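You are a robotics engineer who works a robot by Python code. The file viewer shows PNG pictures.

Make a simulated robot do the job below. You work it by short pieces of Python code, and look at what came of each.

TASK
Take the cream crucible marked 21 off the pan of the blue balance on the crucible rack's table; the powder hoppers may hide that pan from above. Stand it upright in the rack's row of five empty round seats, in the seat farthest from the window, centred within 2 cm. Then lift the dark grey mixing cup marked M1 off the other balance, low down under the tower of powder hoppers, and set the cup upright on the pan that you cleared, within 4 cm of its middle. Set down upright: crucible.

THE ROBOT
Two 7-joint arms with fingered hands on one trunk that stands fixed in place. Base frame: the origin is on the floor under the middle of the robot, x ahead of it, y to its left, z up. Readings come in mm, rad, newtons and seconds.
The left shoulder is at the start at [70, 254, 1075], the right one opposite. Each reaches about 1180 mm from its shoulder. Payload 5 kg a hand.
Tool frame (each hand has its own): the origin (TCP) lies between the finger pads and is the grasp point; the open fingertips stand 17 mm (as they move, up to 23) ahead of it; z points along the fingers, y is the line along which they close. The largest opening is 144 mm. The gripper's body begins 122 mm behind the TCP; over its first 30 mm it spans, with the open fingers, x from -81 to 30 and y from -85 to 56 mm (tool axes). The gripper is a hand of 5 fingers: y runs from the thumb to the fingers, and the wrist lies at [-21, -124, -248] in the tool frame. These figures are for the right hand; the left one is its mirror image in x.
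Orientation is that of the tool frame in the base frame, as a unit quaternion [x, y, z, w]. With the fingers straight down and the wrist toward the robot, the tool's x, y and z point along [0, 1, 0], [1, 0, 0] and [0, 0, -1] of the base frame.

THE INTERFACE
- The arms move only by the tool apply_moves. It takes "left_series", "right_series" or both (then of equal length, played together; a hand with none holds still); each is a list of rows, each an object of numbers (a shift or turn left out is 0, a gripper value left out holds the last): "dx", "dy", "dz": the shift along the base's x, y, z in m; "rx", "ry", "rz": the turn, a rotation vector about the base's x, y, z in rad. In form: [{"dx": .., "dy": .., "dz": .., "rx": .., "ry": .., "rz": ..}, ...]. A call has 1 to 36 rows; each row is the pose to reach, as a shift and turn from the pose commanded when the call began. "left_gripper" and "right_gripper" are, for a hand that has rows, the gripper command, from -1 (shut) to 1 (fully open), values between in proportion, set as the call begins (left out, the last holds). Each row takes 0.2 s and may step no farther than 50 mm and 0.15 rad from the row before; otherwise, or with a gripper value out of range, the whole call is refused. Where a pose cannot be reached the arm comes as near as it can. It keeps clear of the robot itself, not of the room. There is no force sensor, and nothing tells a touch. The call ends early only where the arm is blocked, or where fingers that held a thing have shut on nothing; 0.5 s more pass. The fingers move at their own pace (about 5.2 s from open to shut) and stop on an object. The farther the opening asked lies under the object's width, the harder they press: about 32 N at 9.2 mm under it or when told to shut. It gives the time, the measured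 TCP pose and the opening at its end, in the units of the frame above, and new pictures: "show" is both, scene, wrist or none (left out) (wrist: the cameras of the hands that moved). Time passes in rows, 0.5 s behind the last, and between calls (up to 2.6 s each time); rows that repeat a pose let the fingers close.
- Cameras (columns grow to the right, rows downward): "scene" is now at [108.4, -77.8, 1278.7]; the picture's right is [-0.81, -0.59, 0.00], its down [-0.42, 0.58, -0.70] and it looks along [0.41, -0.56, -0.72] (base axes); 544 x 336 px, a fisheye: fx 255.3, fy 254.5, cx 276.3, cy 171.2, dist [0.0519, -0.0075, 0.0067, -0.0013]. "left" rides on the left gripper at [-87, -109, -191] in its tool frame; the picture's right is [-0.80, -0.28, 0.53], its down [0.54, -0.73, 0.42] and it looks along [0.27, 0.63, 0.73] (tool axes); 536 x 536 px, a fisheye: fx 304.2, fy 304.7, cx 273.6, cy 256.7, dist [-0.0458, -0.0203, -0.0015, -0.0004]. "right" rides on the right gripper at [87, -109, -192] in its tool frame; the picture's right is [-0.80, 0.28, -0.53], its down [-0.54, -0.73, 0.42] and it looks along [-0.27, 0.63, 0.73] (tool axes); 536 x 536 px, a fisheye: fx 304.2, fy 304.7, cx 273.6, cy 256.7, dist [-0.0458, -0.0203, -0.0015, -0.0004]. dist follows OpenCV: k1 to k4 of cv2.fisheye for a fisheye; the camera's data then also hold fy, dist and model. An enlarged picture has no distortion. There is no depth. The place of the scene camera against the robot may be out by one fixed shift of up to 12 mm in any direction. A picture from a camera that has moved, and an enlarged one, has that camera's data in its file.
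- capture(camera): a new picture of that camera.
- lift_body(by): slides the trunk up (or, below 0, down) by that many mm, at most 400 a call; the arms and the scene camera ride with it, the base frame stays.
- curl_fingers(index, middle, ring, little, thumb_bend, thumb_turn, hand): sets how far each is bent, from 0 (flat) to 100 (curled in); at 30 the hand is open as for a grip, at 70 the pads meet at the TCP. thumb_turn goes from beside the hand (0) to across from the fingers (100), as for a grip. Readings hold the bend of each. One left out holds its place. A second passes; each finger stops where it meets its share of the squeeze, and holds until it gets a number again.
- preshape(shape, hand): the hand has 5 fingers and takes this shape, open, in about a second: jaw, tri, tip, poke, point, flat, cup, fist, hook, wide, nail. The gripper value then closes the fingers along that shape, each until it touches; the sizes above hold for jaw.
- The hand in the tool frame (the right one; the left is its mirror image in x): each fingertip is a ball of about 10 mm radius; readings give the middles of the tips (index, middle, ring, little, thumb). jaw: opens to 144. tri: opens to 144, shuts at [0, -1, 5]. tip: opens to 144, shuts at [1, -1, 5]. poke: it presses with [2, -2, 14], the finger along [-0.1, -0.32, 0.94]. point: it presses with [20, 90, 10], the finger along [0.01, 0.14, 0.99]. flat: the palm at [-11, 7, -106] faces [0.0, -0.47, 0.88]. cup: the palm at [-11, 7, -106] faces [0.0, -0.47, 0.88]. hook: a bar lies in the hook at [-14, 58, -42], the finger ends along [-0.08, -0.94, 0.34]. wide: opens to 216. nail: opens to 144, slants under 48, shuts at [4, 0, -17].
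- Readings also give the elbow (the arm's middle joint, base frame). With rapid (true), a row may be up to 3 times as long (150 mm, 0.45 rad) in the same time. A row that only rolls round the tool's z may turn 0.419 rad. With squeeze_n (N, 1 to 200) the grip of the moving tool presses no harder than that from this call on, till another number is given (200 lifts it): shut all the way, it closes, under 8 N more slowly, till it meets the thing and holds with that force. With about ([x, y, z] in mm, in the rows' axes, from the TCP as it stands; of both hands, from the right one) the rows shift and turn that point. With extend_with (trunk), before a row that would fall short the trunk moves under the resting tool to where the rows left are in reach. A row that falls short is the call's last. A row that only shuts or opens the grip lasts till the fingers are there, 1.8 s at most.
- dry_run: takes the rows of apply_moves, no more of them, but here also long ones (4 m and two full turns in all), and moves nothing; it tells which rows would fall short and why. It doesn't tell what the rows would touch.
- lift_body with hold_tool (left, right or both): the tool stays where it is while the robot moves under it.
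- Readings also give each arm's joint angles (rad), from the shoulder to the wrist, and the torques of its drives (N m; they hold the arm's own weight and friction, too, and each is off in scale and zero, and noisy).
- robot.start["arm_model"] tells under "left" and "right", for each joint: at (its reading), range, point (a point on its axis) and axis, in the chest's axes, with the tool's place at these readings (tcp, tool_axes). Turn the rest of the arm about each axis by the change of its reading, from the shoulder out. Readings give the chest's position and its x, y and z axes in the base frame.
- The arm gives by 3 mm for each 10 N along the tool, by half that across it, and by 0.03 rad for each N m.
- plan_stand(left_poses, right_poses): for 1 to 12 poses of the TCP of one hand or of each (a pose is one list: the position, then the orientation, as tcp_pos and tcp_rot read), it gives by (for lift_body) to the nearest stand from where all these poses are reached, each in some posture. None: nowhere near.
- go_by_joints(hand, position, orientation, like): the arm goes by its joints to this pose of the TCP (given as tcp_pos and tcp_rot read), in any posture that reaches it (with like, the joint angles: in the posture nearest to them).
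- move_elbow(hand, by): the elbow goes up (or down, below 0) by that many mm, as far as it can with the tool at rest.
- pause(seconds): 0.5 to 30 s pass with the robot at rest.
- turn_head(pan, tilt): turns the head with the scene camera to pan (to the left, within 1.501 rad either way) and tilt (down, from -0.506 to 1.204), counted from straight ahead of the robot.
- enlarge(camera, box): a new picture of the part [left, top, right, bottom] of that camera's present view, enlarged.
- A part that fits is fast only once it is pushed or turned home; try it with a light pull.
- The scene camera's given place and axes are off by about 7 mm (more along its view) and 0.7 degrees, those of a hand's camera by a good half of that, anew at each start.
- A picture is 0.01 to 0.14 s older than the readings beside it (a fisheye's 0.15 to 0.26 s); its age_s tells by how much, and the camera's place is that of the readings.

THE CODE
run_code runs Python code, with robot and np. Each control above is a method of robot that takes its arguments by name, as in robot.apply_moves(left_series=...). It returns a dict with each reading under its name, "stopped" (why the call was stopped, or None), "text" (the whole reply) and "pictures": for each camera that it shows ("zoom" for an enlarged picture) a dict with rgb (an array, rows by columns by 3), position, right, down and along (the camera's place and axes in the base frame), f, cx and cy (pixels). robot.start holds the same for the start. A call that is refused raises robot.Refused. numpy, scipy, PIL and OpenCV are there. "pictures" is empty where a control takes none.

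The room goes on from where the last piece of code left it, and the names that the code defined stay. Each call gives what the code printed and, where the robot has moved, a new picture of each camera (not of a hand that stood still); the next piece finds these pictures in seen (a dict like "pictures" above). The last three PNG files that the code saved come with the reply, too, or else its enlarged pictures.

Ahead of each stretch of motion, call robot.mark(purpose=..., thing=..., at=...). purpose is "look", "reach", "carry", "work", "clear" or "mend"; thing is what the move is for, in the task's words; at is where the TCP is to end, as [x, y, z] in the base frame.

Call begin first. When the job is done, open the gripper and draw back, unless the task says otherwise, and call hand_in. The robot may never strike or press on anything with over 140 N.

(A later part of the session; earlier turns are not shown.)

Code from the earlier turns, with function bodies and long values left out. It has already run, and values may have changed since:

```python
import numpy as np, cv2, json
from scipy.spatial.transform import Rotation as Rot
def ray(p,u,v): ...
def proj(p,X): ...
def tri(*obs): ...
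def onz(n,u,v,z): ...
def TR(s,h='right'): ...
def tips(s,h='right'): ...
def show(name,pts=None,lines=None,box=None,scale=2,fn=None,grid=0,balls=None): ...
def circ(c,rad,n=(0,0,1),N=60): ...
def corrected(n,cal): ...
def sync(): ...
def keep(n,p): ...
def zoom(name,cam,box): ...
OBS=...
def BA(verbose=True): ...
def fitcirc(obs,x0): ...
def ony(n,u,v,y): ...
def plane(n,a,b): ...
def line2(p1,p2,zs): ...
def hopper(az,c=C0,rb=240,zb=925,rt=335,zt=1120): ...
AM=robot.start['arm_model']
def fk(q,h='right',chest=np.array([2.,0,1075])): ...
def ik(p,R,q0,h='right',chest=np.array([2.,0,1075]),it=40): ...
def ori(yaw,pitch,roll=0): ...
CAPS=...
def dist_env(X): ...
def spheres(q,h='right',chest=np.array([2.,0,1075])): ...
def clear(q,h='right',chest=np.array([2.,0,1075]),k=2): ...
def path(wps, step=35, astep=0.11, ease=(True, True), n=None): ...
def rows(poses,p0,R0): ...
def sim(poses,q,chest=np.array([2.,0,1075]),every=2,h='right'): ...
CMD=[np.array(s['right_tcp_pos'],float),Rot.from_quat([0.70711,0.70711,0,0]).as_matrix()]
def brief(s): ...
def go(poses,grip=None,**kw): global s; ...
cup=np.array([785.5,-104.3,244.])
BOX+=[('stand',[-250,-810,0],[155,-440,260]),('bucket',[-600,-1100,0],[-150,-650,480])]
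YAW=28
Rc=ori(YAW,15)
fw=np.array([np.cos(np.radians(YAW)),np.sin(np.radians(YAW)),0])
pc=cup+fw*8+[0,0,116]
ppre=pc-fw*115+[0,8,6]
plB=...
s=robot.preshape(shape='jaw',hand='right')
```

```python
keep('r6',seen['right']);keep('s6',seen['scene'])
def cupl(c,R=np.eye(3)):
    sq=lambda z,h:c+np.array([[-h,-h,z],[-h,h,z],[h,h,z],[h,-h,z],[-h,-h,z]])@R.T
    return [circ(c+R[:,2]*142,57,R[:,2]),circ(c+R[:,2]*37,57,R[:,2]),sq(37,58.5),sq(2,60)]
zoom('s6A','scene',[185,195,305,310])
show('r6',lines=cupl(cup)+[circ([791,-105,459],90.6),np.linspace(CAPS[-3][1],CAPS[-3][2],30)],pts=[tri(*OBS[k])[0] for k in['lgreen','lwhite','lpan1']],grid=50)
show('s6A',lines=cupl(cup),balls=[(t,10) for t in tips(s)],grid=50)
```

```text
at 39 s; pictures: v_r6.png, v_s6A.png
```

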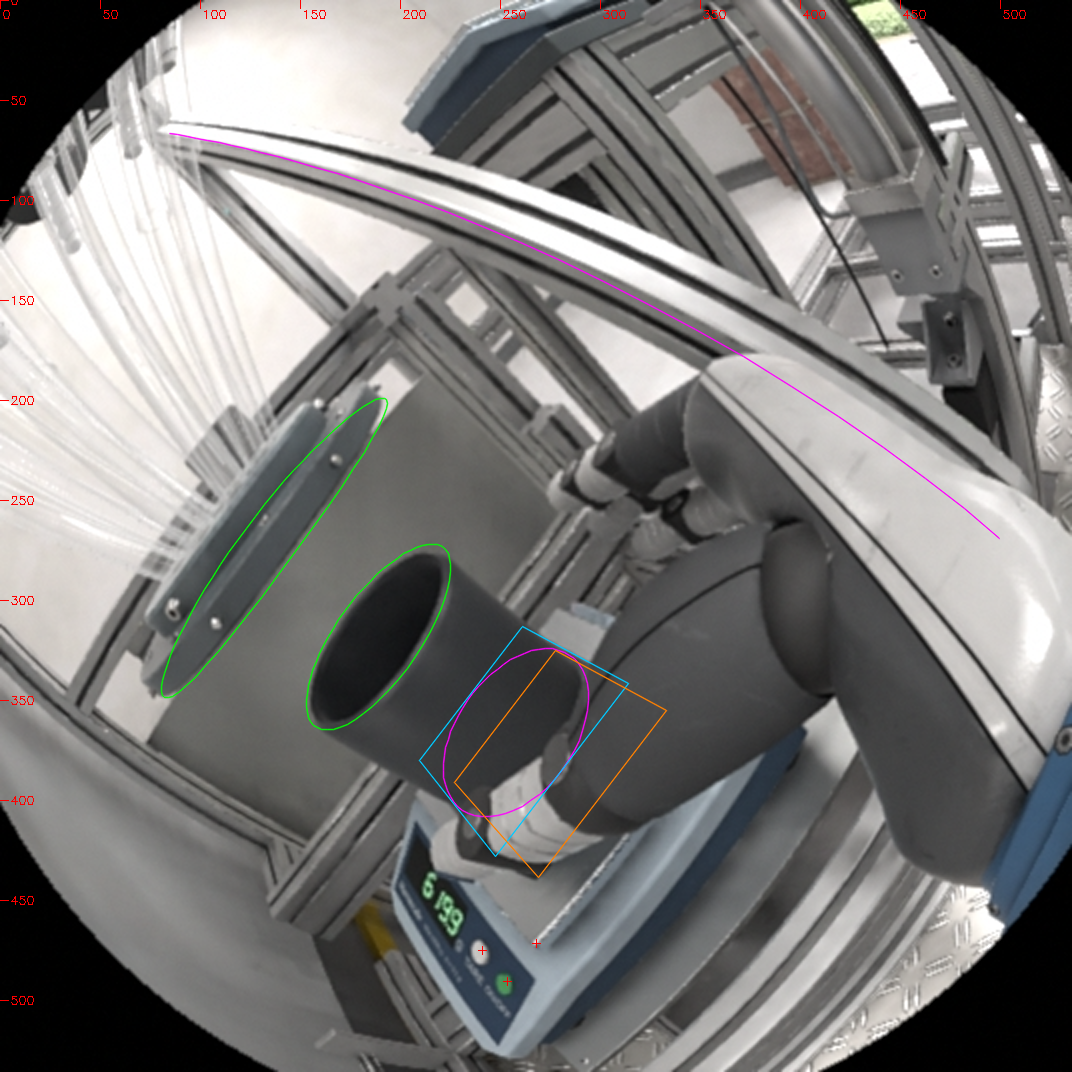

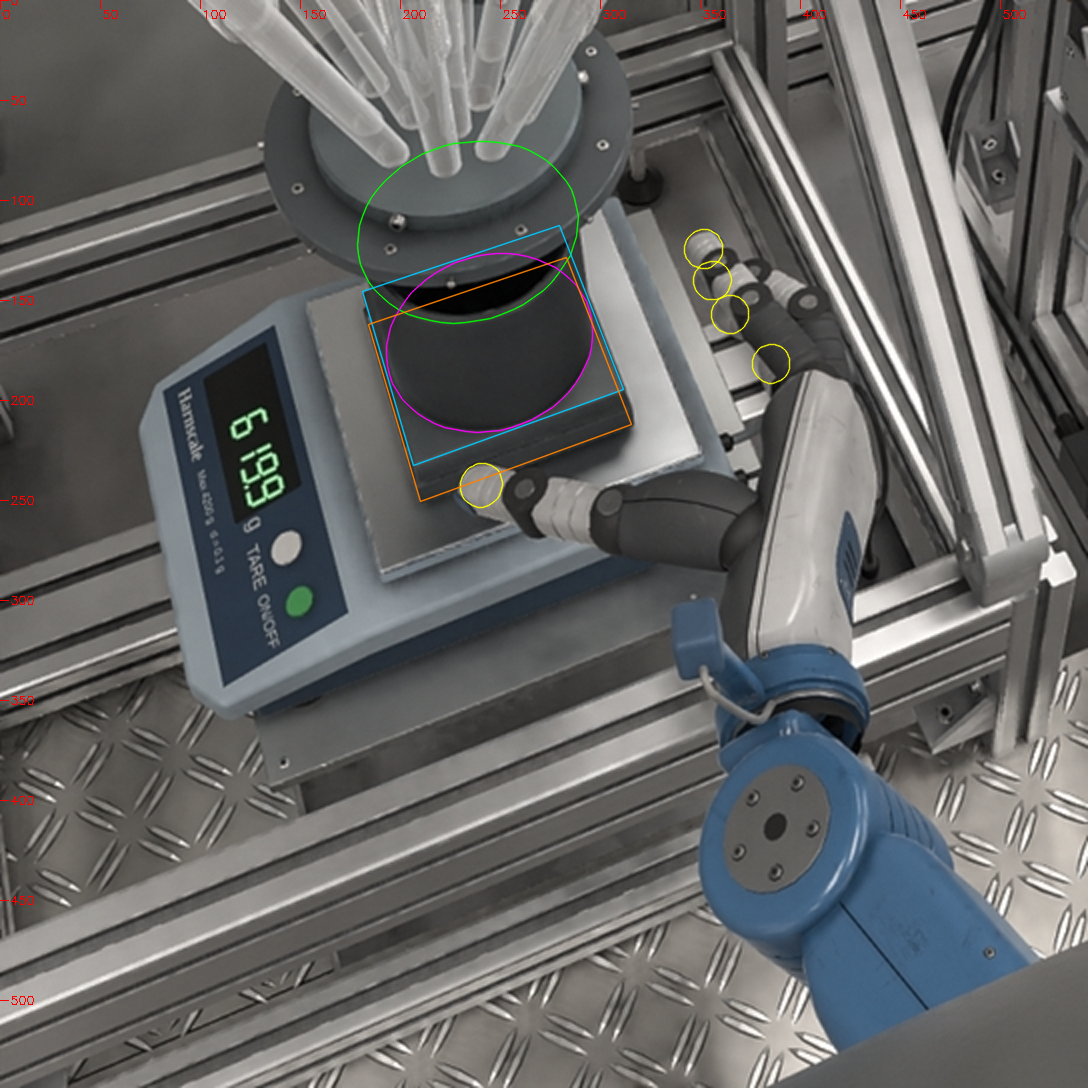

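```python
p,R=TR(s)
for nm,u,v,z in [('thIP',262,244,382),('thMCP',304,250,396),('DIP',377,149,378),('PIP',404,151,386)]:
    t=R.T@(onz('s6A',u,v,z)-p);w=pc+Rc@t;print(nm,t,np.hypot(*(w-cup)[:2]))
    assert np.hypot(*(w-cup)[:2])>72
pc=cup+fw*7+[0,0,116]
go(path([tuple(CMD),(pc-fw*60+[0,0,2],Rc),(pc,Rc)],step=24))
go([tuple(CMD)],grip=-1,squeeze_n=35)
zoom('s7A','scene',[185,195,285,290])
show('s7A',lines=cupl(cup),balls=[(t,10) for t in tips(s)],grid=50)
```

```text
thIP [  9.636 -76.153 -26.17 ] 77.5752435616893
thMCP [ 12.521 -60.29  -69.26 ] 82.05405486480842
DIP [  2.132  73.937 -38.543] 79.30356216450564
PIP [  3.016  85.603 -65.998] 101.73171767401642
err [-0.381  2.014  0.2  ] [-0.002  0.001  0.001]
{'stopped': None, 'time_s': 43.0, 'right_tcp_pos': [791.3, -99.0, 360.2], 'right_tcp_rot': [0.77, 0.193, 0.59, -0.147], 'right_gripper_width': 137.4, 'right_shape': 'jaw', 'right_bend': [30.0, 30.0, 30.0, 30.0, 33.0, 97.0], 'right_fingertips': [[9.2, 82.1, 3.7], [-15.2, 81.9, 5.0], [-39.4, 82.6, 0.0], [-61.1, 80.2, -26.0], [0.2, -82.7, 2.6]], 'right_joint angles': [0.115, -0.024, -0.344, 1.033, 1.258, 0.529, 0.332], 'right_joint torques': [23.03, -6.64, -2.02, 18.09, -1.58, 1.85, 0.01], 'right_elbow': [156.1, -226.8, 614.5], "right joints allow a turn about the tool's z of": [0.175, -1.222], 'trunk travel left (down, up)': [-173.0, 767.0], 'chest position': [3.4, 0.7, 1074.7]}
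clear [(33, 'ring', 'hand5'), (54, 'lpan', 'hand14'), (69, 'lbal', 'hand14')]
err [-0.781  2.514  0.2  ] [-0.006 -0.     0.003]
{'stopped': None, 'time_s': 45.2, 'right_tcp_pos': [790.9, -98.5, 360.2], 'right_tcp_rot': [0.77, 0.195, 0.59, -0.146], 'right_gripper_width': 101.1, 'right_shape': 'jaw', 'right_bend': [41.0, 41.0, 40.0, 33.0, 44.0, 99.0], 'right_fingertips': [[8.2, 61.5, 6.8], [-16.5, 62.4, 5.7], [-39.3, 64.1, -0.3], [-61.1, 77.2, -25.4], [0.9, -60.2, 4.5]], 'right_joint angles': [0.115, -0.024, -0.344, 1.033, 1.257, 0.531, 0.328], 'right_joint torques': [24.8, -5.4, -1.8, 17.74, -1.48, 2.25, 0.15], 'right_elbow': [155.9, -228.6, 615.6], "right joints allow a turn about the tool's z of": [0.175, -1.222], 'trunk travel left (down, up)': [-173.0, 767.0], 'chest position': [3.3, 0.7, 1074.7]}
clear [(32, 'ring', 'hand5'), (54, 'lpan', 'hand14'), (69, 'lbal', 'hand14')]
at 45 s; pictures: scene, right, v_s7A.png
```

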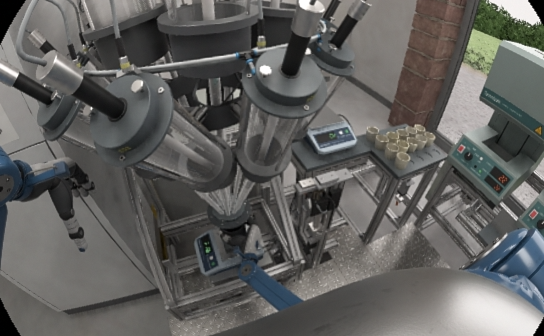

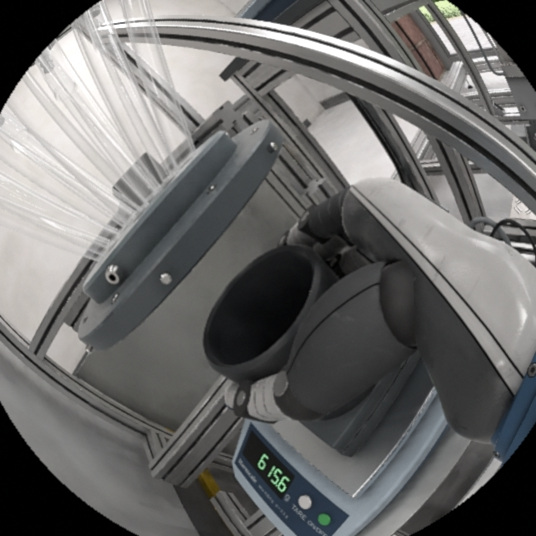

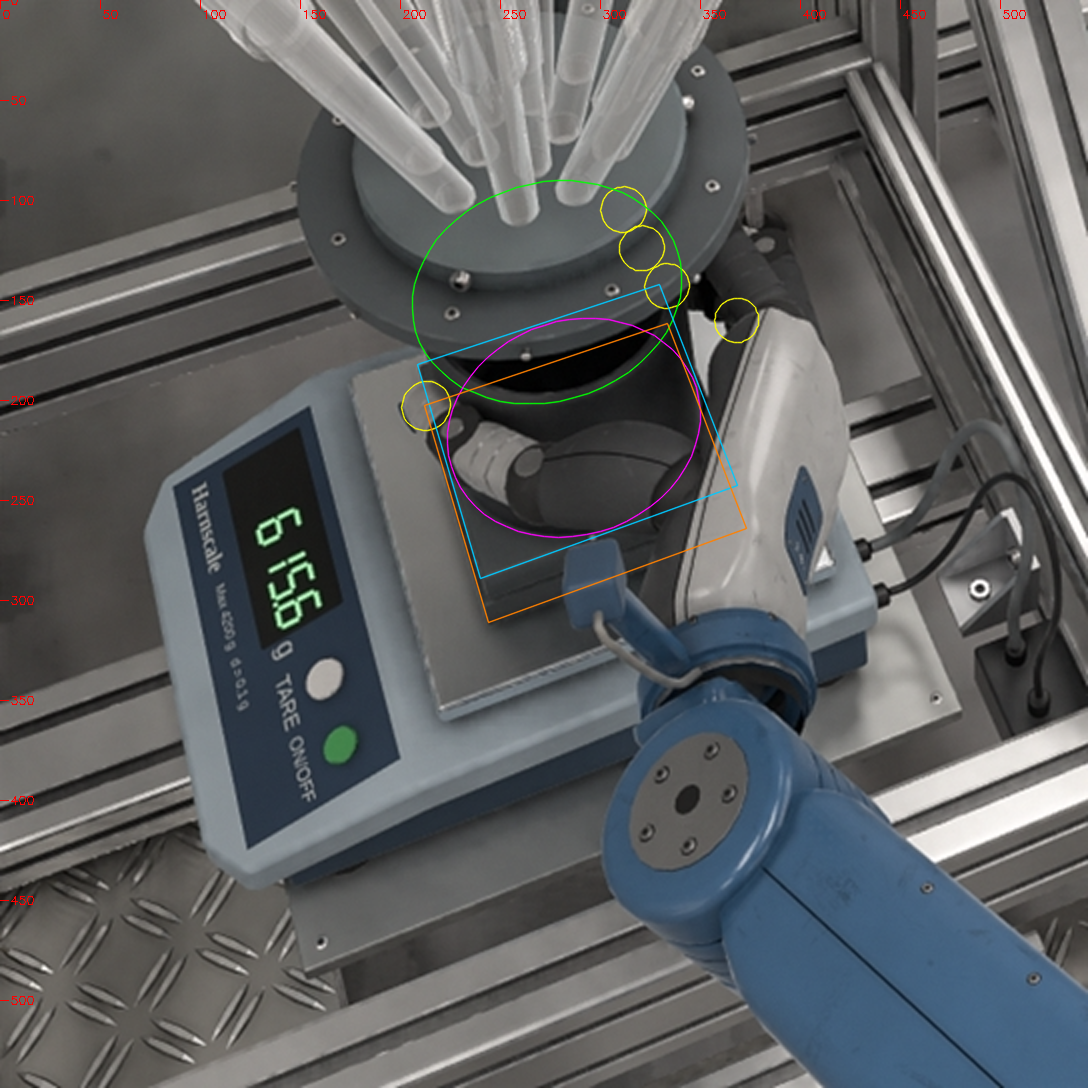

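```python
sC_=s;pG,RG=TR(s);cup_t=RG.T@(cup-pG);cupR_t=RG.T.copy();keep('r7',seen['right'])
def cupclear(p,R):
    c=p+R@cup_t;Q=R@cupR_t;X=np.vstack([np.vstack([np.linspace(L[i],L[i+1],4) for i in range(len(L)-1)]) for L in cupl(c,Q)])
    return sorted((round(float(d.min())),n) for n,d in dist_env(X).items())[:2]
pout=np.array([610,-135,398.])
pl1=path([tuple(CMD),(pc+[-4,-1,22],Rc)],step=8,ease=(True,False))+path([(pc+[-4,-1,22],Rc),(pc+[-60,-12,28],Rc),(pc+[-130,-25,31],Rc),(pout,Rc)],step=24)
panc=np.array([1019.1,-630.5,658.4]);Rp=Rc;pp=panc-Rp@cup_t;print(pp)
pl2=path([(pout,Rc),(np.array([490,-225,515.]),ori(35,15)),(np.array([462,-430,665.]),ori(35,15)),(np.array([510,-620,775.]),ori(31,15)),(np.array([700,-665,822.]),Rc),(np.array([930,-640,820.]),Rc),(pp+[0,0,28],Rp)],step=42)
print(len(pl1),len(pl2))
sim(pl1+pl2,np.array(s['right_joint angles']),every=3)
print([(i,cupclear(*x)[0]) for i,x in enumerate(pl1+pl2)])
d=robot.dry_run(right_series=rows(pl1[3::4]+pl2[::2]+[(pp,Rp)],*CMD));print(d['text'])
assert 'every row is in reach' in d['text']
robot.mark(purpose='carry',thing='dark grey mixing cup marked M1',at=pp.tolist())
go(pl1)
```

```text
[1024.529 -625.405  774.632]
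14 31
0 [ 791. -101.  363.] [ 0.11 -0.02 -0.34  1.03  1.26  0.53  0.33] 0.0 [ 157. -230.  615.] [(34, 'ring', 'hand5'), (52, 'lpan', 'hand14')]
3 [ 788. -102.  382.] [ 0.08 -0.04 -0.29  1.12  1.3   0.48  0.23] 0.0 [ 139. -224.  612.] [(17, 'ring', 'hand5'), (61, 'tube265', 'hand10')]
6 [ 742. -111.  387.] [-0.04 -0.03 -0.28  1.26  1.32  0.46  0.18] 0.0 [  88. -230.  607.] [(32, 'ring', 'hand10'), (67, 'beamR', 'hand11')]
9 [ 675. -124.  390.] [-0.18  0.   -0.28  1.41  1.32  0.47  0.17] 0.0 [  21. -245.  609.] [(49, 'ring', 'hand12'), (63, 'beamR', 'hand14')]
12 [ 617. -134.  397.] [-0.3   0.04 -0.29  1.52  1.31  0.48  0.18] 0.001 [ -35. -260.  618.] [(68, 'beamR', 'hand14'), (72, 'ring', 'hand12')]
15 [ 577. -149.  423.] [-0.4   0.07 -0.27  1.67  1.34  0.42  0.14] 0.0 [ -82. -278.  632.] [(68, 'post', 'hand14'), (85, 'beamR', 'hand14')]
18 [ 498. -209.  498.] [-0.64  0.17 -0.14  1.97  1.49  0.26  0.03] 0.0 [-176. -328.  683.] [(51, 'post', 'hand12'), (152, 'beamR', 'hand13')]
21 [ 473. -301.  579.] [-0.77  0.33  0.01  2.18  1.96  0.23 -0.25] 0.0 [-213. -407.  734.] [(56, 'post', 'hand12'), (225, 'beamR', 'hand13')]
24 [ 462. -404.  648.] [-0.92  0.55  0.24  2.27  2.16  0.23 -0.17] 0.0 [-223. -504.  808.] [(66, 'post', 'hand12'), (252, 'hop227', 'hand12')]
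27 [ 471. -512.  712.] [-1.05  0.69  0.52  2.25  2.31  0.17 -0.05] 0.0 [-219. -564.  875.] [(77, 'post', 'hand12'), (229, 'rack', 'hand14')]
30 [ 506. -616.  771.] [-1.15  0.85  0.75  2.15  2.46  0.15  0.05] 0.0 [-185. -621.  933.] [(145, 'post', 'hand9'), (181, 'rack', 'hand14')]
33 [ 615. -656.  812.] [-1.12  1.14  0.77  2.02  2.67  0.29  0.03] 0.0 [ -76. -688.  976.] [(127, 'post', 'hand9'), (154, 'crucs', 'hand14')]
36 [ 739. -664.  822.] [-0.83  1.46  0.43  1.81  2.61  0.4   0.31] 0.0 [  65. -720. 1029.] [(142, 'post', 'hand9'), (145, 'crucs', 'hand14')]
39 [ 863. -649.  821.] [-1.07  1.97  0.36  1.56  2.47  0.59  0.94] 0.001 [ 256. -678. 1142.] [(115, 'ubal', 'hand14'), (115, 'upan', 'hand14')]
42 [ 986. -632.  812.] [-1.15  2.33  0.23  1.24  2.47  0.6   1.32] 0.167 [ 383. -587. 1179.] [(121, 'hop265', 'cam'), (140, 'mot227', 'upper')]
44 [1025. -625.  803.] [-1.15  2.38  0.23  1.15  2.45  0.56  1.37] 0.357 [ 398. -570. 1185.] [(110, 'hop265', 'cam'), (116, 'mot227', 'upper')]
[(0, (3, 'lpan')), (1, (8, 'lpan')), (2, (15, 'lpan')), (3, (22, 'lpan')), (4, (23, 'lpan')), (5, (25, 'lpan')), (6, (28, 'lpan')), (7, (29, 'lpan')), (8, (30, 'lpan')), (9, (31, 'lpan')), (10, (32, 'lpan')), (11, (37, 'lpan')), (12, (45, 'lpan')), (13, (50, 'lpan')), (14, (56, 'ring')), (15, (74, 'ring')), (16, (79, 'beamR')), (17, (76, 'post')), (18, (63, 'post')), (19, (53, 'post')), (20, (54, 'post')), (21, (60, 'post')), (22, (65, 'post')), (23, (69, 'post')), (24, (71, 'post')), (25, (71, 'post')), (26, (68, 'post')), (27, (68, 'post')), (28, (63, 'post')), (29, (55, 'post')), (30, (44, 'post')), (31, (44, 'post')), (32, (57, 'post')), (33, (68, 'post')), (34, (76, 'post')), (35, (79, 'post')), (36, (79, 'post')), (37, (67, 'ubal')), (38, (67, 'ubal')), (39, (49, 'upan')), (40, (47, 'upan')),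 (41, (45, 'upan')), (42, (38, 'upan')), (43, (32, 'upan')), (44, (29, 'upan'))]
every row is in reach
right fingertips at the last pose, as now bent (base frame): [[1059.0, -675.0, 781.0], [1054.0, -679.0, 758.0], [1044.0, -686.0, 738.0], [1024.0, -711.0, 723.0], [999.0, -569.0, 774.0]]
err [-1.6 -0.1 -1.6] [-0.001  0.002 -0.   ]
{'stopped': None, 'time_s': 48.5, 'right_tcp_pos': [608.4, -135.1, 396.4], 'right_tcp_rot': [0.771, 0.192, 0.59, -0.147], 'right_gripper_width': 101.3, 'right_shape': 'jaw', 'right_bend': [41.0, 41.0, 41.0, 44.0, 44.0, 99.0], 'right_fingertips': [[6.9, 61.7, 5.8], [-17.1, 63.3, 5.8], [-39.7, 63.1, -0.2], [-60.4, 58.4, -17.4], [0.8, -59.6, 3.9]], 'right_joint angles': [-0.234, 0.23, -0.532, 1.545, 1.564, 0.703, 0.131], 'right_joint torques': [12.59, -0.06, 0.34, 21.7, -3.04, 1.66, 0.28], 'right_elbow': [-6.7, -338.8, 620.8], "right joints allow a turn about the tool's z of": [1.047, -6.283], 'trunk travel left (down, up)': [-173.0, 767.0], 'chest position': [2.9, 0.3, 1074.6]}
clear [(71, 'beamR', 'hand14'), (76, 'ring', 'hand12'), (80, 'post', 'hand11')]
at 48 s; pictures: scene, right
```

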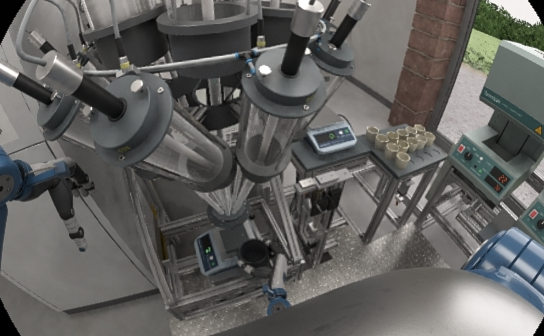

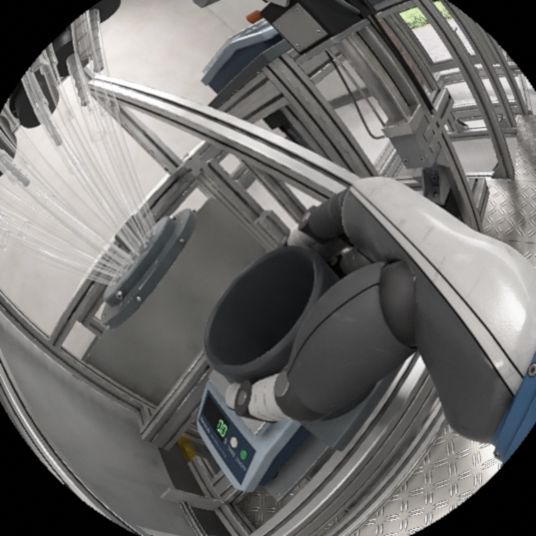

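```python
keep('r8',seen['right']);keep('s8',seen['scene']);p,R=TR(s);s8=s
show('r7',lines=cupl(cup),box=[170,210,450,490],scale=4,grid=20)
show('r8',lines=cupl(p+R@cup_t,R@cupR_t),box=[170,210,450,490],scale=4,grid=20)
rng=np.random.default_rng(0);lo,hi=np.array(AM['right']['range']).T
for idx in [4,8,12,16,20,30]:
    out=[]
    for k in range(120):
        q,e=ik(*pl2[idx],np.array([0,0.8,0.2,1.6,0,0,0.5])+rng.normal(size=7)*[.6,.6,.6,.1,1.5,.6,1])
        if e<2e-3: out.append((fk(q)[0][3].round(),q.round(2),clear(q,k=1)))
    out.sort(key=lambda o:o[0][2]);print('pose',idx,pl2[idx][0].round());last={}
    for el,q,c in out:
        key=q[5]>0
        if el[1]<-300 and el[2]-last.get(key,0)>60: print('  ',el,q,c);last[key]=el[2]
```

```text
pose 4 [ 498. -209.  498.]
   [-162. -376.  686.] [-0.61  0.28 -0.23  1.97  1.58  0.38  0.02] [(51, 'post', 'hand12')]
   [ -17. -555.  727.] [-0.31  0.75 -0.8   1.97 -1.31 -0.95 -3.  ] [(51, 'post', 'hand12')]
   [ 139. -604.  772.] [ 0.21  0.92 -1.48  1.97  2.01  1.34  0.29] [(51, 'post', 'hand12')]
pose 8 [ 468. -335.  603.]
   [-226. -301.  714.] [-0.76  0.08  0.26  2.22  0.88 -0.16  0.75] [(60, 'post', 'hand12')]
   [-228. -319.  719.] [-0.77  0.12  0.23  2.22 -2.45  0.13 -2.18] [(60, 'post', 'hand12')]
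   [-193. -509.  783.] [-0.82  0.58 -0.02  2.22  1.91  0.41 -0.02] [(60, 'post', 'hand12')]
   [-112. -613.  836.] [-0.76  0.9  -0.25  2.22 -1.26 -0.74 -2.96] [(60, 'post', 'hand12')]
   [ -90. -630.  847.] [-0.73  0.96 -0.32  2.22  1.89  0.8   0.21] [(60, 'post', 'hand12')]
   [  34. -686.  899.] [-0.33  1.24 -0.87  2.22 -1.19 -1.13 -2.79] [(60, 'post', 'hand12')]
   [  82. -694.  916.] [ 0.01  1.29 -1.27  2.22  1.98  1.25  0.4 ] [(60, 'post', 'hand12')]
pose 12 [ 465. -476.  692.]
   [-184. -304.  684.] [-0.63  0.06  0.69  2.27  1.24 -0.57  0.6 ] [(66, 'post', 'hand12')]
   [-194. -322.  694.] [-0.67  0.1   0.66  2.27 -1.9   0.52 -2.51] [(66, 'post', 'hand12')]
   [-228. -408.  747.] [-0.81  0.3   0.56  2.27  1.1  -0.29  0.89] [(66, 'post', 'hand12')]
   [-235. -464.  788.] [-0.89  0.43  0.5   2.27 -2.46  0.15 -1.76] [(66, 'post', 'hand12')]
   [-234. -494.  811.] [-0.93  0.51  0.47  2.27  0.09 -0.12  2.01] [(66, 'post', 'hand12')]
   [-216. -565.  872.] [-1.04  0.7   0.42  2.27  2.12  0.24  0.08] [(66, 'post', 'hand12')]
   [-201. -594.  899.] [-1.09  0.79  0.4   2.27 -1.15 -0.33 -2.89] [(66, 'post', 'hand12')]
   [  51. -722. 1088.] [ 0.61  1.69 -1.82  2.27  1.94  1.12  0.73] [(66, 'post', 'hand12')]
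   [  63. -722. 1093.] [ 0.35  1.68 -1.58  2.27 -1.19 -1.15 -2.4 ] [(66, 'post', 'hand12')]
pose 16 [ 506. -616.  771.]
   [  25. -314.  612.] [-0.13  0.06  1.08  2.15  1.14 -1.13  0.62] [(145, 'post', 'hand9')]
   [   9. -322.  615.] [-0.17  0.08  1.06  2.15 -1.99  1.09 -2.5 ] [(145, 'post', 'hand9')]
   [-126. -428.  687.] [-0.52  0.33  0.86  2.15  1.22 -0.67  0.86] [(145, 'post', 'hand9')]
   [-140. -445.  702.] [-0.57  0.37  0.84  2.15 -1.92  0.61 -2.25] [(145, 'post', 'hand9')]
   [-176. -501.  762.] [-0.73  0.5   0.78  2.15  1.18 -0.41  1.06] [(145, 'post', 'hand9')]
   [-179. -507.  769.] [-0.75  0.52  0.78  2.15 -1.97  0.39 -2.06] [(145, 'post', 'hand9')]
   [-193. -549.  823.] [-0.88  0.63  0.75  2.15  1.01 -0.24  1.33] [(145, 'post', 'hand9')]
   [-195. -571.  854.] [-0.95  0.7   0.74  2.15 -2.37  0.17 -1.52] [(145, 'post', 'hand9')]
   [-193. -593.  887.] [-1.03  0.76  0.74  2.15  0.23 -0.12  2.21] [(145, 'post', 'hand9')]
   [-189. -611.  917.] [ 2.03  2.32 -2.4   2.15  2.7   0.13 -0.22] [(145, 'post', 'hand9')]
   [ 471. -487. 1144.] [1.8  0.47 2.35 2.15 2.55 1.98 1.81] [(16, 'hop227', 'upper')]
   [  66. -702. 1210.] [ 0.11  1.93 -1.25  2.15 -1.17 -1.03 -2.06] [(145, 'post', 'hand9')]
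   [  74. -701. 1213.] [ 0.06  1.94 -1.21  2.15  1.98  1.05  1.09] [(145, 'post', 'hand9')]
pose 20 [ 655. -662.  819.]
   [ 163. -373.  632.] [ 0.16  0.2   0.92  1.96  0.85 -1.12  0.74] [(134, 'post', 'hand9')]
   [  17. -510.  687.] [-0.21  0.53  0.68  1.96 -2.24  0.72 -1.99] [(134, 'post', 'hand9')]
   [   2. -530.  703.] [-0.25  0.59  0.66  1.96  0.89 -0.66  1.22] [(134, 'post', 'hand9')]
   [ -34. -589.  765.] [-0.41  0.76  0.6   1.96  0.79 -0.49  1.5 ] [(134, 'post', 'hand9')]
   [ -39. -599.  778.] [-0.44  0.79  0.59  1.96 -2.38  0.46 -1.57] [(134, 'post', 'hand9')]
   [ -51. -637.  834.] [-0.57  0.92  0.57  1.96  0.56 -0.36  1.9 ] [(134, 'post', 'hand9')]
   [ -53. -650.  858.] [-0.63  0.97  0.57  1.96 -2.71  0.32 -1.07] [(134, 'post', 'hand9')]
   [ -52. -670.  897.] [-0.73  1.05  0.59  1.96  0.17 -0.29  2.41] [(134, 'post', 'hand9')]
   [ -41. -694.  960.] [-0.94  1.18  0.65  1.96  2.86  0.3  -0.15] [(134, 'post', 'hand9')]
   [ -41. -694.  960.] [ 2.2   1.96 -2.49  1.96 -0.28 -0.3   2.99] [(134, 'post', 'hand9')]
   [  40. -718. 1126.] [ 0.67  1.77 -1.32  1.96 -0.86 -0.58 -2.36] [(134, 'post', 'hand9')]
   [  44. -718. 1132.] [ 0.6   1.77 -1.26  1.96  2.27  0.59  0.8 ] [(134, 'post', 'hand9')]
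   [ 116. -702. 1204.] [-0.15  1.91 -0.71  1.96  2.23  0.79  1.05] [(134, 'post', 'hand9')]
   [ 162. -684. 1236.] [-0.37  2.01 -0.61  1.96 -0.9  -0.9  -1.98] [(134, 'post', 'hand9')]
pose 30 [1025. -625.  803.]
   [ 373. -431.  765.] [ 0.7   0.37  0.34  1.07  0.63 -0.57  0.83] [(63, 'post', 'fore')]
   [ 376. -426.  765.] [ 0.7   0.35  0.37  1.07 -2.51  0.58 -2.33] [(62, 'post', 'fore')]
   [ 466. -304.  829.] [ 0.98  0.04  1.07  1.07  0.37 -0.8   0.19] [(29, 'hop227', 'fore')]
   [ 320. -573.  841.] [ 0.72  0.78 -0.45  1.07 -2.62  0.29 -1.37] [(78, 'upan', 'hand14')]
   [ 320. -609.  900.] [ 0.88  0.92 -0.88  1.07  0.15 -0.23  2.47] [(78, 'upan', 'hand14')]
   [ 330. -624.  956.] [ 1.11  0.99 -1.33  1.07  2.86  0.24  0.02] [(78, 'upan', 'hand14')]
   [ 333. -626.  967.] [ 1.16  0.99 -1.41  1.07 -0.34 -0.25 -3.  ] [(78, 'upan', 'hand14')]
   [ 377. -608. 1066.] [ 1.61  0.92 -2.28  1.07 -0.66 -0.4  -2.17] [(78, 'upan', 'hand14')]
at 48 s; pictures: v_r7.png, v_r8.png
```

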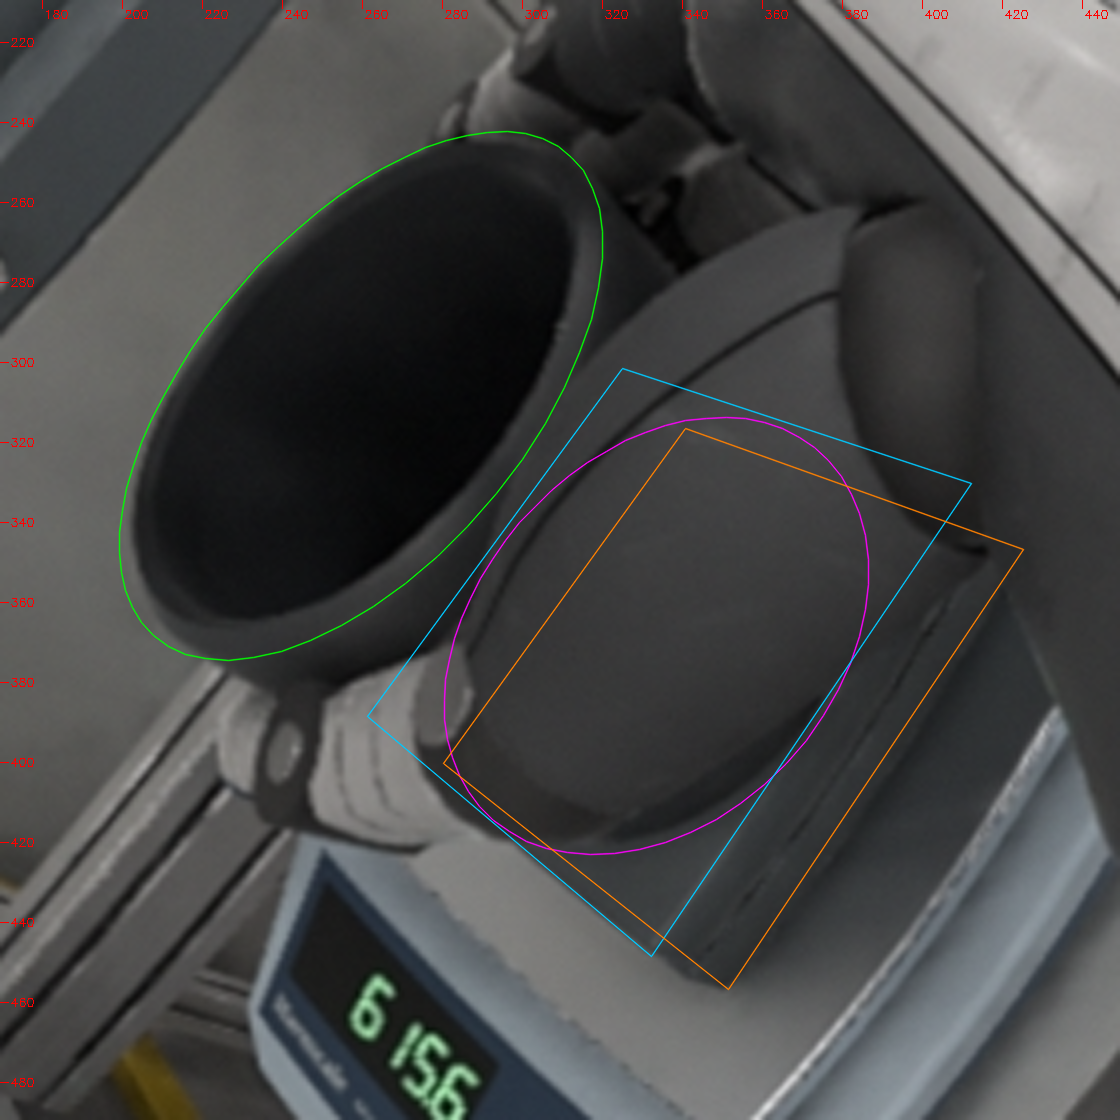

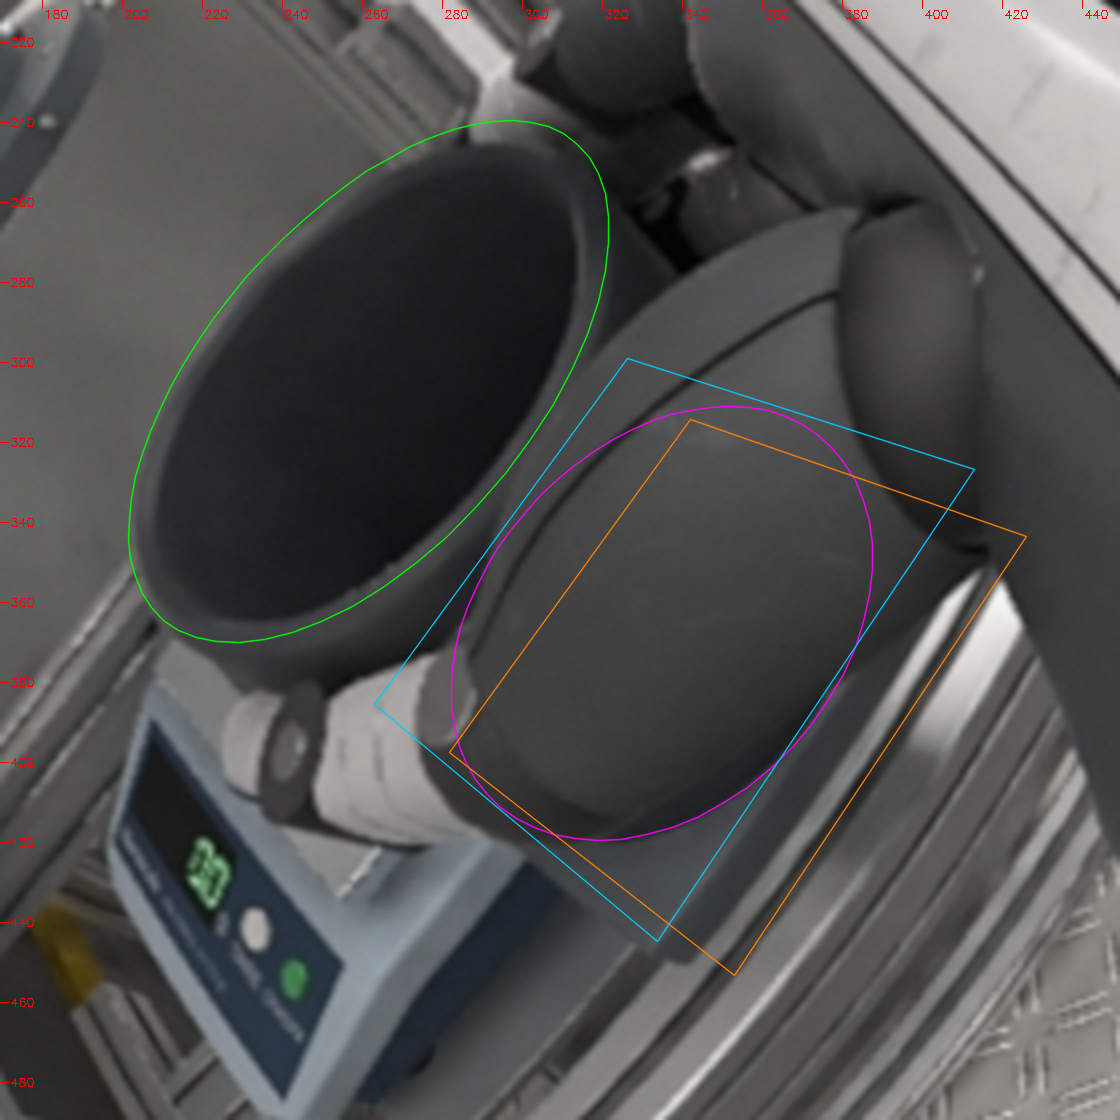

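```python
zoom('s8A','scene',[188,198,298,305])
show('s8A',lines=[cupl(cup)[3]],grid=50)
```

```text
at 48 s; pictures: v_s8A.png
```

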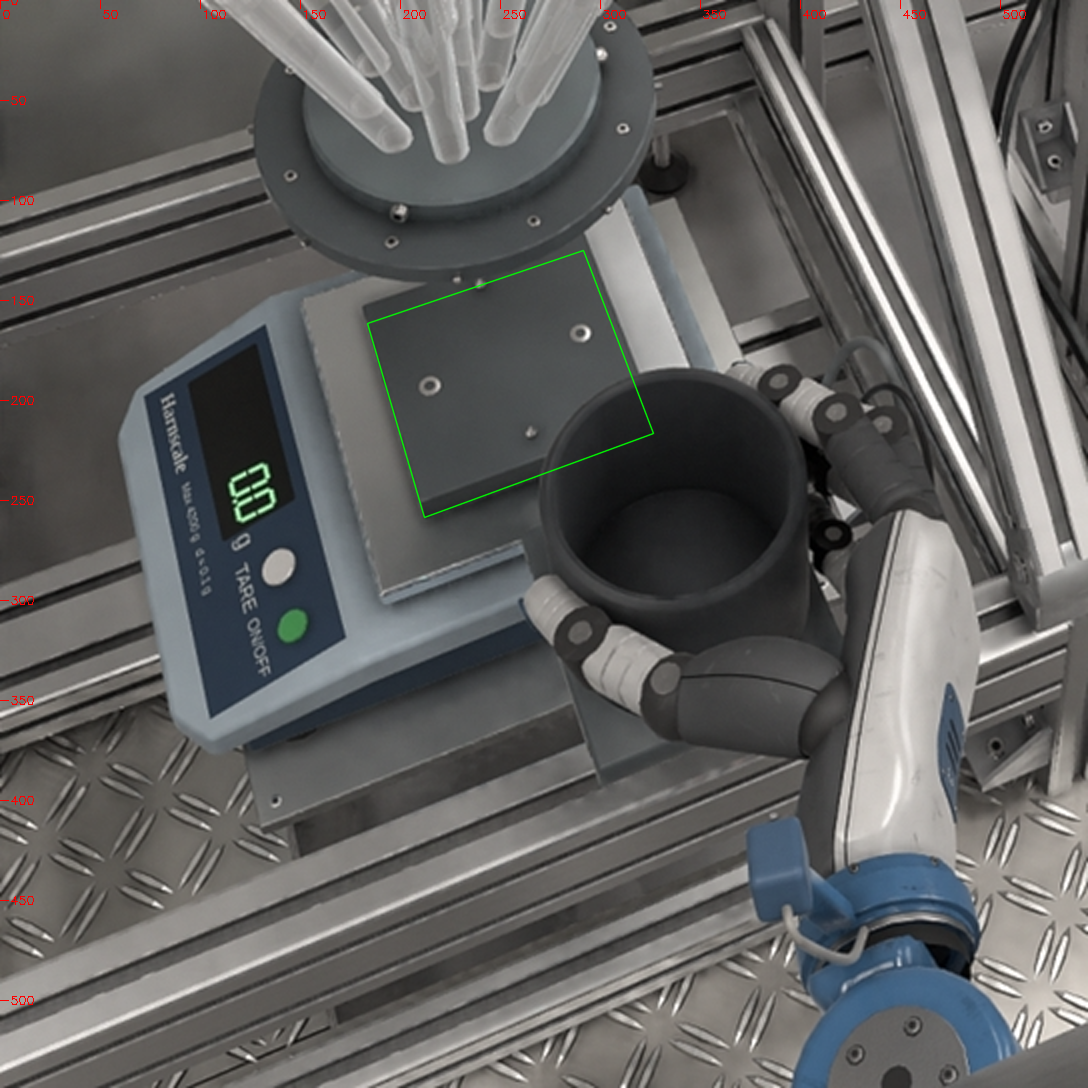

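```python
X,e=tri(('s1D',184,402),('lB',191,408),('rF',171,301),('s8A',209.5,251));print(X,e)
q8=np.array(s8['right_joint angles'])
def mk(y1,y2,y3,zend):
    return path([(pout,Rc),(np.array([492,-222,505.]),ori(y1,15)),(np.array([465,-430,650.]),ori(y2,15)),(np.array([510,-620,760.]),ori(y3,15)),(np.array([700,-668,805.]),ori((y3+24)/2,15)),(np.array([930,-642,803.]),ori(26,15)),(np.array([pp[0],pp[1],zend]),Rp)],step=42)
for ys in [(35,35,31),(28,28,24),(25,22,20),(22,20,18),(20,15,15)]:
    pl=mk(*ys,783);q=q8;Q=[];cl=[]
    for x in pl:
        q,e=ik(*x,q);Q.append(q);cl.append(clear(q,k=1)[0])
    Q=np.array(Q);print(ys,len(pl),'maxstep',np.abs(np.diff(Q,axis=0)).max().round(2),'end',q.round(2),round(e,3),min(cl),min(cupclear(*x)[0] for x in pl[:14]))
    print('   j5',Q[::2,4].round(1));print('   j6',Q[::2,5].round(2));print('   wrist',[tuple(fk(q)[0][5].round().astype(int).tolist()) for q in Q[2:12:2]])
```

```text
[725.362 -44.761 262.813] [0.2, 1.8, 0.5, 1.4]
(35, 35, 31) 31 maxstep 0.42 end [-1.15  2.57 -0.03  1.27  2.68  0.62  1.49] 0.501 (40, 'mot227', 'upper') (51, 'post')
   j5 [1.6 1.6 1.7 1.8 1.9 1.9 1.9 2.  2.3 2.5 2.5 2.5 2.5 2.5 2.6 2.7]
   j6 [0.69 0.65 0.63 0.62 0.62 0.6  0.48 0.26 0.17 0.27 0.35 0.47 0.62 0.67 0.69 0.62]
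   wrist [(272, -191, 487), (225, -249, 537), (208, -310, 590), (198, -378, 637), (193, -448, 681)]
(28, 28, 24) 31 maxstep 0.43 end [-1.15  2.57 -0.03  1.27  2.68  0.62  1.49] 0.502 (40, 'mot227', 'upper') (56, 'post')
   j5 [1.6 1.6 1.7 1.8 1.9 2.  2.1 2.2 2.5 2.6 2.7 2.6 2.5 2.6 2.5 2.7]
   j6 [0.7  0.71 0.71 0.7  0.69 0.66 0.6  0.45 0.36 0.4  0.45 0.54 0.67 0.67 0.69 0.62]
   wrist [(271, -172, 487), (222, -216, 537), (205, -277, 590), (195, -345, 637), (190, -415, 681)]
(25, 22, 20) 31 maxstep 0.44 end [-1.15  2.57 -0.03  1.27  2.68  0.62  1.49] 0.503 (40, 'mot227', 'upper') (57, 'ring')
   j5 [1.6 1.6 1.7 1.8 1.9 2.  2.1 2.3 2.5 2.6 2.7 2.6 2.6 2.6 2.5 2.7]
   j6 [0.7  0.73 0.74 0.74 0.74 0.73 0.69 0.62 0.48 0.5  0.52 0.59 0.68 0.67 0.69 0.62]
   wrist [(271, -165, 487), (222, -203, 537), (205, -258, 590), (196, -321, 637), (191, -387, 681)]
(22, 20, 18) 31 maxstep 0.44 end [-1.15  2.57 -0.03  1.27  2.68  0.62  1.49] 0.503 (40, 'mot227', 'upper') (57, 'ring')
   j5 [1.6 1.6 1.7 1.8 1.9 2.  2.2 2.3 2.5 2.6 2.7 2.6 2.6 2.6 2.5 2.7]
   j6 [0.71 0.75 0.78 0.77 0.77 0.75 0.72 0.65 0.54 0.55 0.56 0.61 0.68 0.67 0.69 0.62]
   wrist [(271, -156, 487), (223, -189, 537), (206, -245, 590), (197, -310, 637), (192, -378, 681)]
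(20, 15, 15) 31 maxstep 0.44 end [-1.15  2.57 -0.03  1.27  2.68  0.62  1.49] 0.503 (40, 'mot227', 'upper') (56, 'post')
   j5 [1.6 1.6 1.7 1.8 1.9 2.1 2.2 2.4 2.5 2.7 2.7 2.7 2.6 2.6 2.5 2.7]
   j6 [0.71 0.76 0.8  0.81 0.82 0.82 0.78 0.71 0.63 0.62 0.61 0.64 0.69 0.67 0.69 0.62]
   wrist [(271, -153, 487), (224, -180, 537), (208, -229, 590), (200, -288, 637), (196, -353, 681)]
at 48 s; pictures: none, as the robot has not moved
```

```python
cup0=np.array([785.5,-104.3,262.8]);pG,RG=TR(sC_);cup_t=RG.T@(cup0-pG)
def cupl(c,R=np.eye(3)):
    sq=lambda z,h:c+np.array([[-h,-h,z],[-h,h,z],[h,h,z],[h,-h,z],[-h,-h,z]])@R.T
    return [circ(c+R[:,2]*123,56,R[:,2]),circ(c+R[:,2]*18,56,R[:,2]),sq(18,58.5),sq(0,58.5)]
pp=panc-Rp@cup_t;print(pp)
pl=mk(35,35,31,pp[2]+25)
d=robot.dry_run(right_series=rows(pl+[(pp,Rp)],*CMD));print(d['text']);print([(i,cupclear(*x)[0]) for i,x in enumerate(pl)])
assert 'every row is in reach' in d['text']
pm=(np.array([545,-640,778.]),ori(30,15))
plx=path([(pout,Rc),(np.array([492,-222,505.]),ori(35,15)),(np.array([463,-430,655.]),ori(35,15)),(np.array([485,-570,742.]),ori(32,15)),pm],step=42)
ply=path([pm,(np.array([710,-665,803.]),Rc),(np.array([930,-642,802.]),Rc),(pp+[0,0,25],Rp)],step=42)
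print(len(plx),len(ply),min(cupclear(*x)[0] for x in plx+ply[:6]))
d=robot.dry_run(right_series=rows(plx+ply,*CMD));print(d['text']);assert 'every row is in reach' in d['text']
robot.mark(purpose='carry',thing='dark grey mixing cup marked M1',at=pp.tolist())
go(plx)
q=np.array(s['right_joint angles'])
if not s['stopped'] and q[5]<0 and s['right_elbow'][2]<950 and s['right_gripper_width']>95:
    go(ply)
```

```text
[1024.528 -625.294  755.832]
every row is in reach
right fingertips at the last pose, as now bent (base frame): [[1059.0, -675.0, 762.0], [1054.0, -679.0, 738.0], [1044.0, -686.0, 718.0], [1022.0, -691.0, 702.0], [998.0, -569.0, 755.0]]
[(0, (58, 'ring')), (1, (76, 'ring')), (2, (87, 'beamR')), (3, (78, 'post')), (4, (64, 'post')), (5, (53, 'post')), (6, (55, 'post')), (7, (60, 'post')), (8, (65, 'post')), (9, (68, 'post')), (10, (69, 'post')), (11, (69, 'post')), (12, (67, 'post')), (13, (66, 'post')), (14, (62, 'post')), (15, (53, 'post')), (16, (45, 'post')), (17, (49, 'post')), (18, (62, 'post')), (19, (73, 'post')), (20, (81, 'post')), (21, (83, 'post')), (22, (78, 'ubal')), (23, (67, 'ubal')), (24, (67, 'ubal')), (25, (48, 'upan')), (26, (47, 'upan')), (27, (45, 'upan')), (28, (36, 'upan')), (29, (28, 'upan')), (30, (24, 'upan'))]
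19 14 (37, 'post')
every row is in reach
right fingertips at the last pose, as now bent (base frame): [[1059.0, -675.0, 787.0], [1054.0, -679.0, 763.0], [1044.0, -686.0, 743.0], [1022.0, -691.0, 727.0], [998.0, -569.0, 780.0]]
err [-0.4  2.1  1.3] [ 0.003 -0.001  0.001]
{'stopped': None, 'time_s': 53.5, 'right_tcp_pos': [544.6, -637.9, 779.3], 'right_tcp_rot': [0.766, 0.205, 0.589, -0.159], 'right_gripper_width': 100.9, 'right_shape': 'jaw', 'right_bend': [41.0, 41.0, 41.0, 45.0, 44.0, 99.0], 'right_fingertips': [[9.1, 60.9, 6.4], [-15.4, 62.4, 5.8], [-39.8, 64.0, 0.0], [-60.4, 58.4, -17.4], [0.8, -59.7, 4.4]], 'right_joint angles': [-1.155, 0.963, 0.756, 2.094, 2.428, 0.213, 0.155], 'right_joint torques': [3.65, 13.07, 19.32, 9.7, -0.97, 1.69, 0.26], 'right_elbow': [-146.6, -654.8, 951.2], "right joints allow a turn about the tool's z of": [0.0, -3.491], 'trunk travel left (down, up)': [-173.0, 767.0], 'chest position': [1.7, -1.7, 1074.3]}
clear [(126, 'post', 'hand9'), (168, 'rack', 'hand14'), (178, 'crucs', 'hand13')]
at 54 s; pictures: scene, right
```

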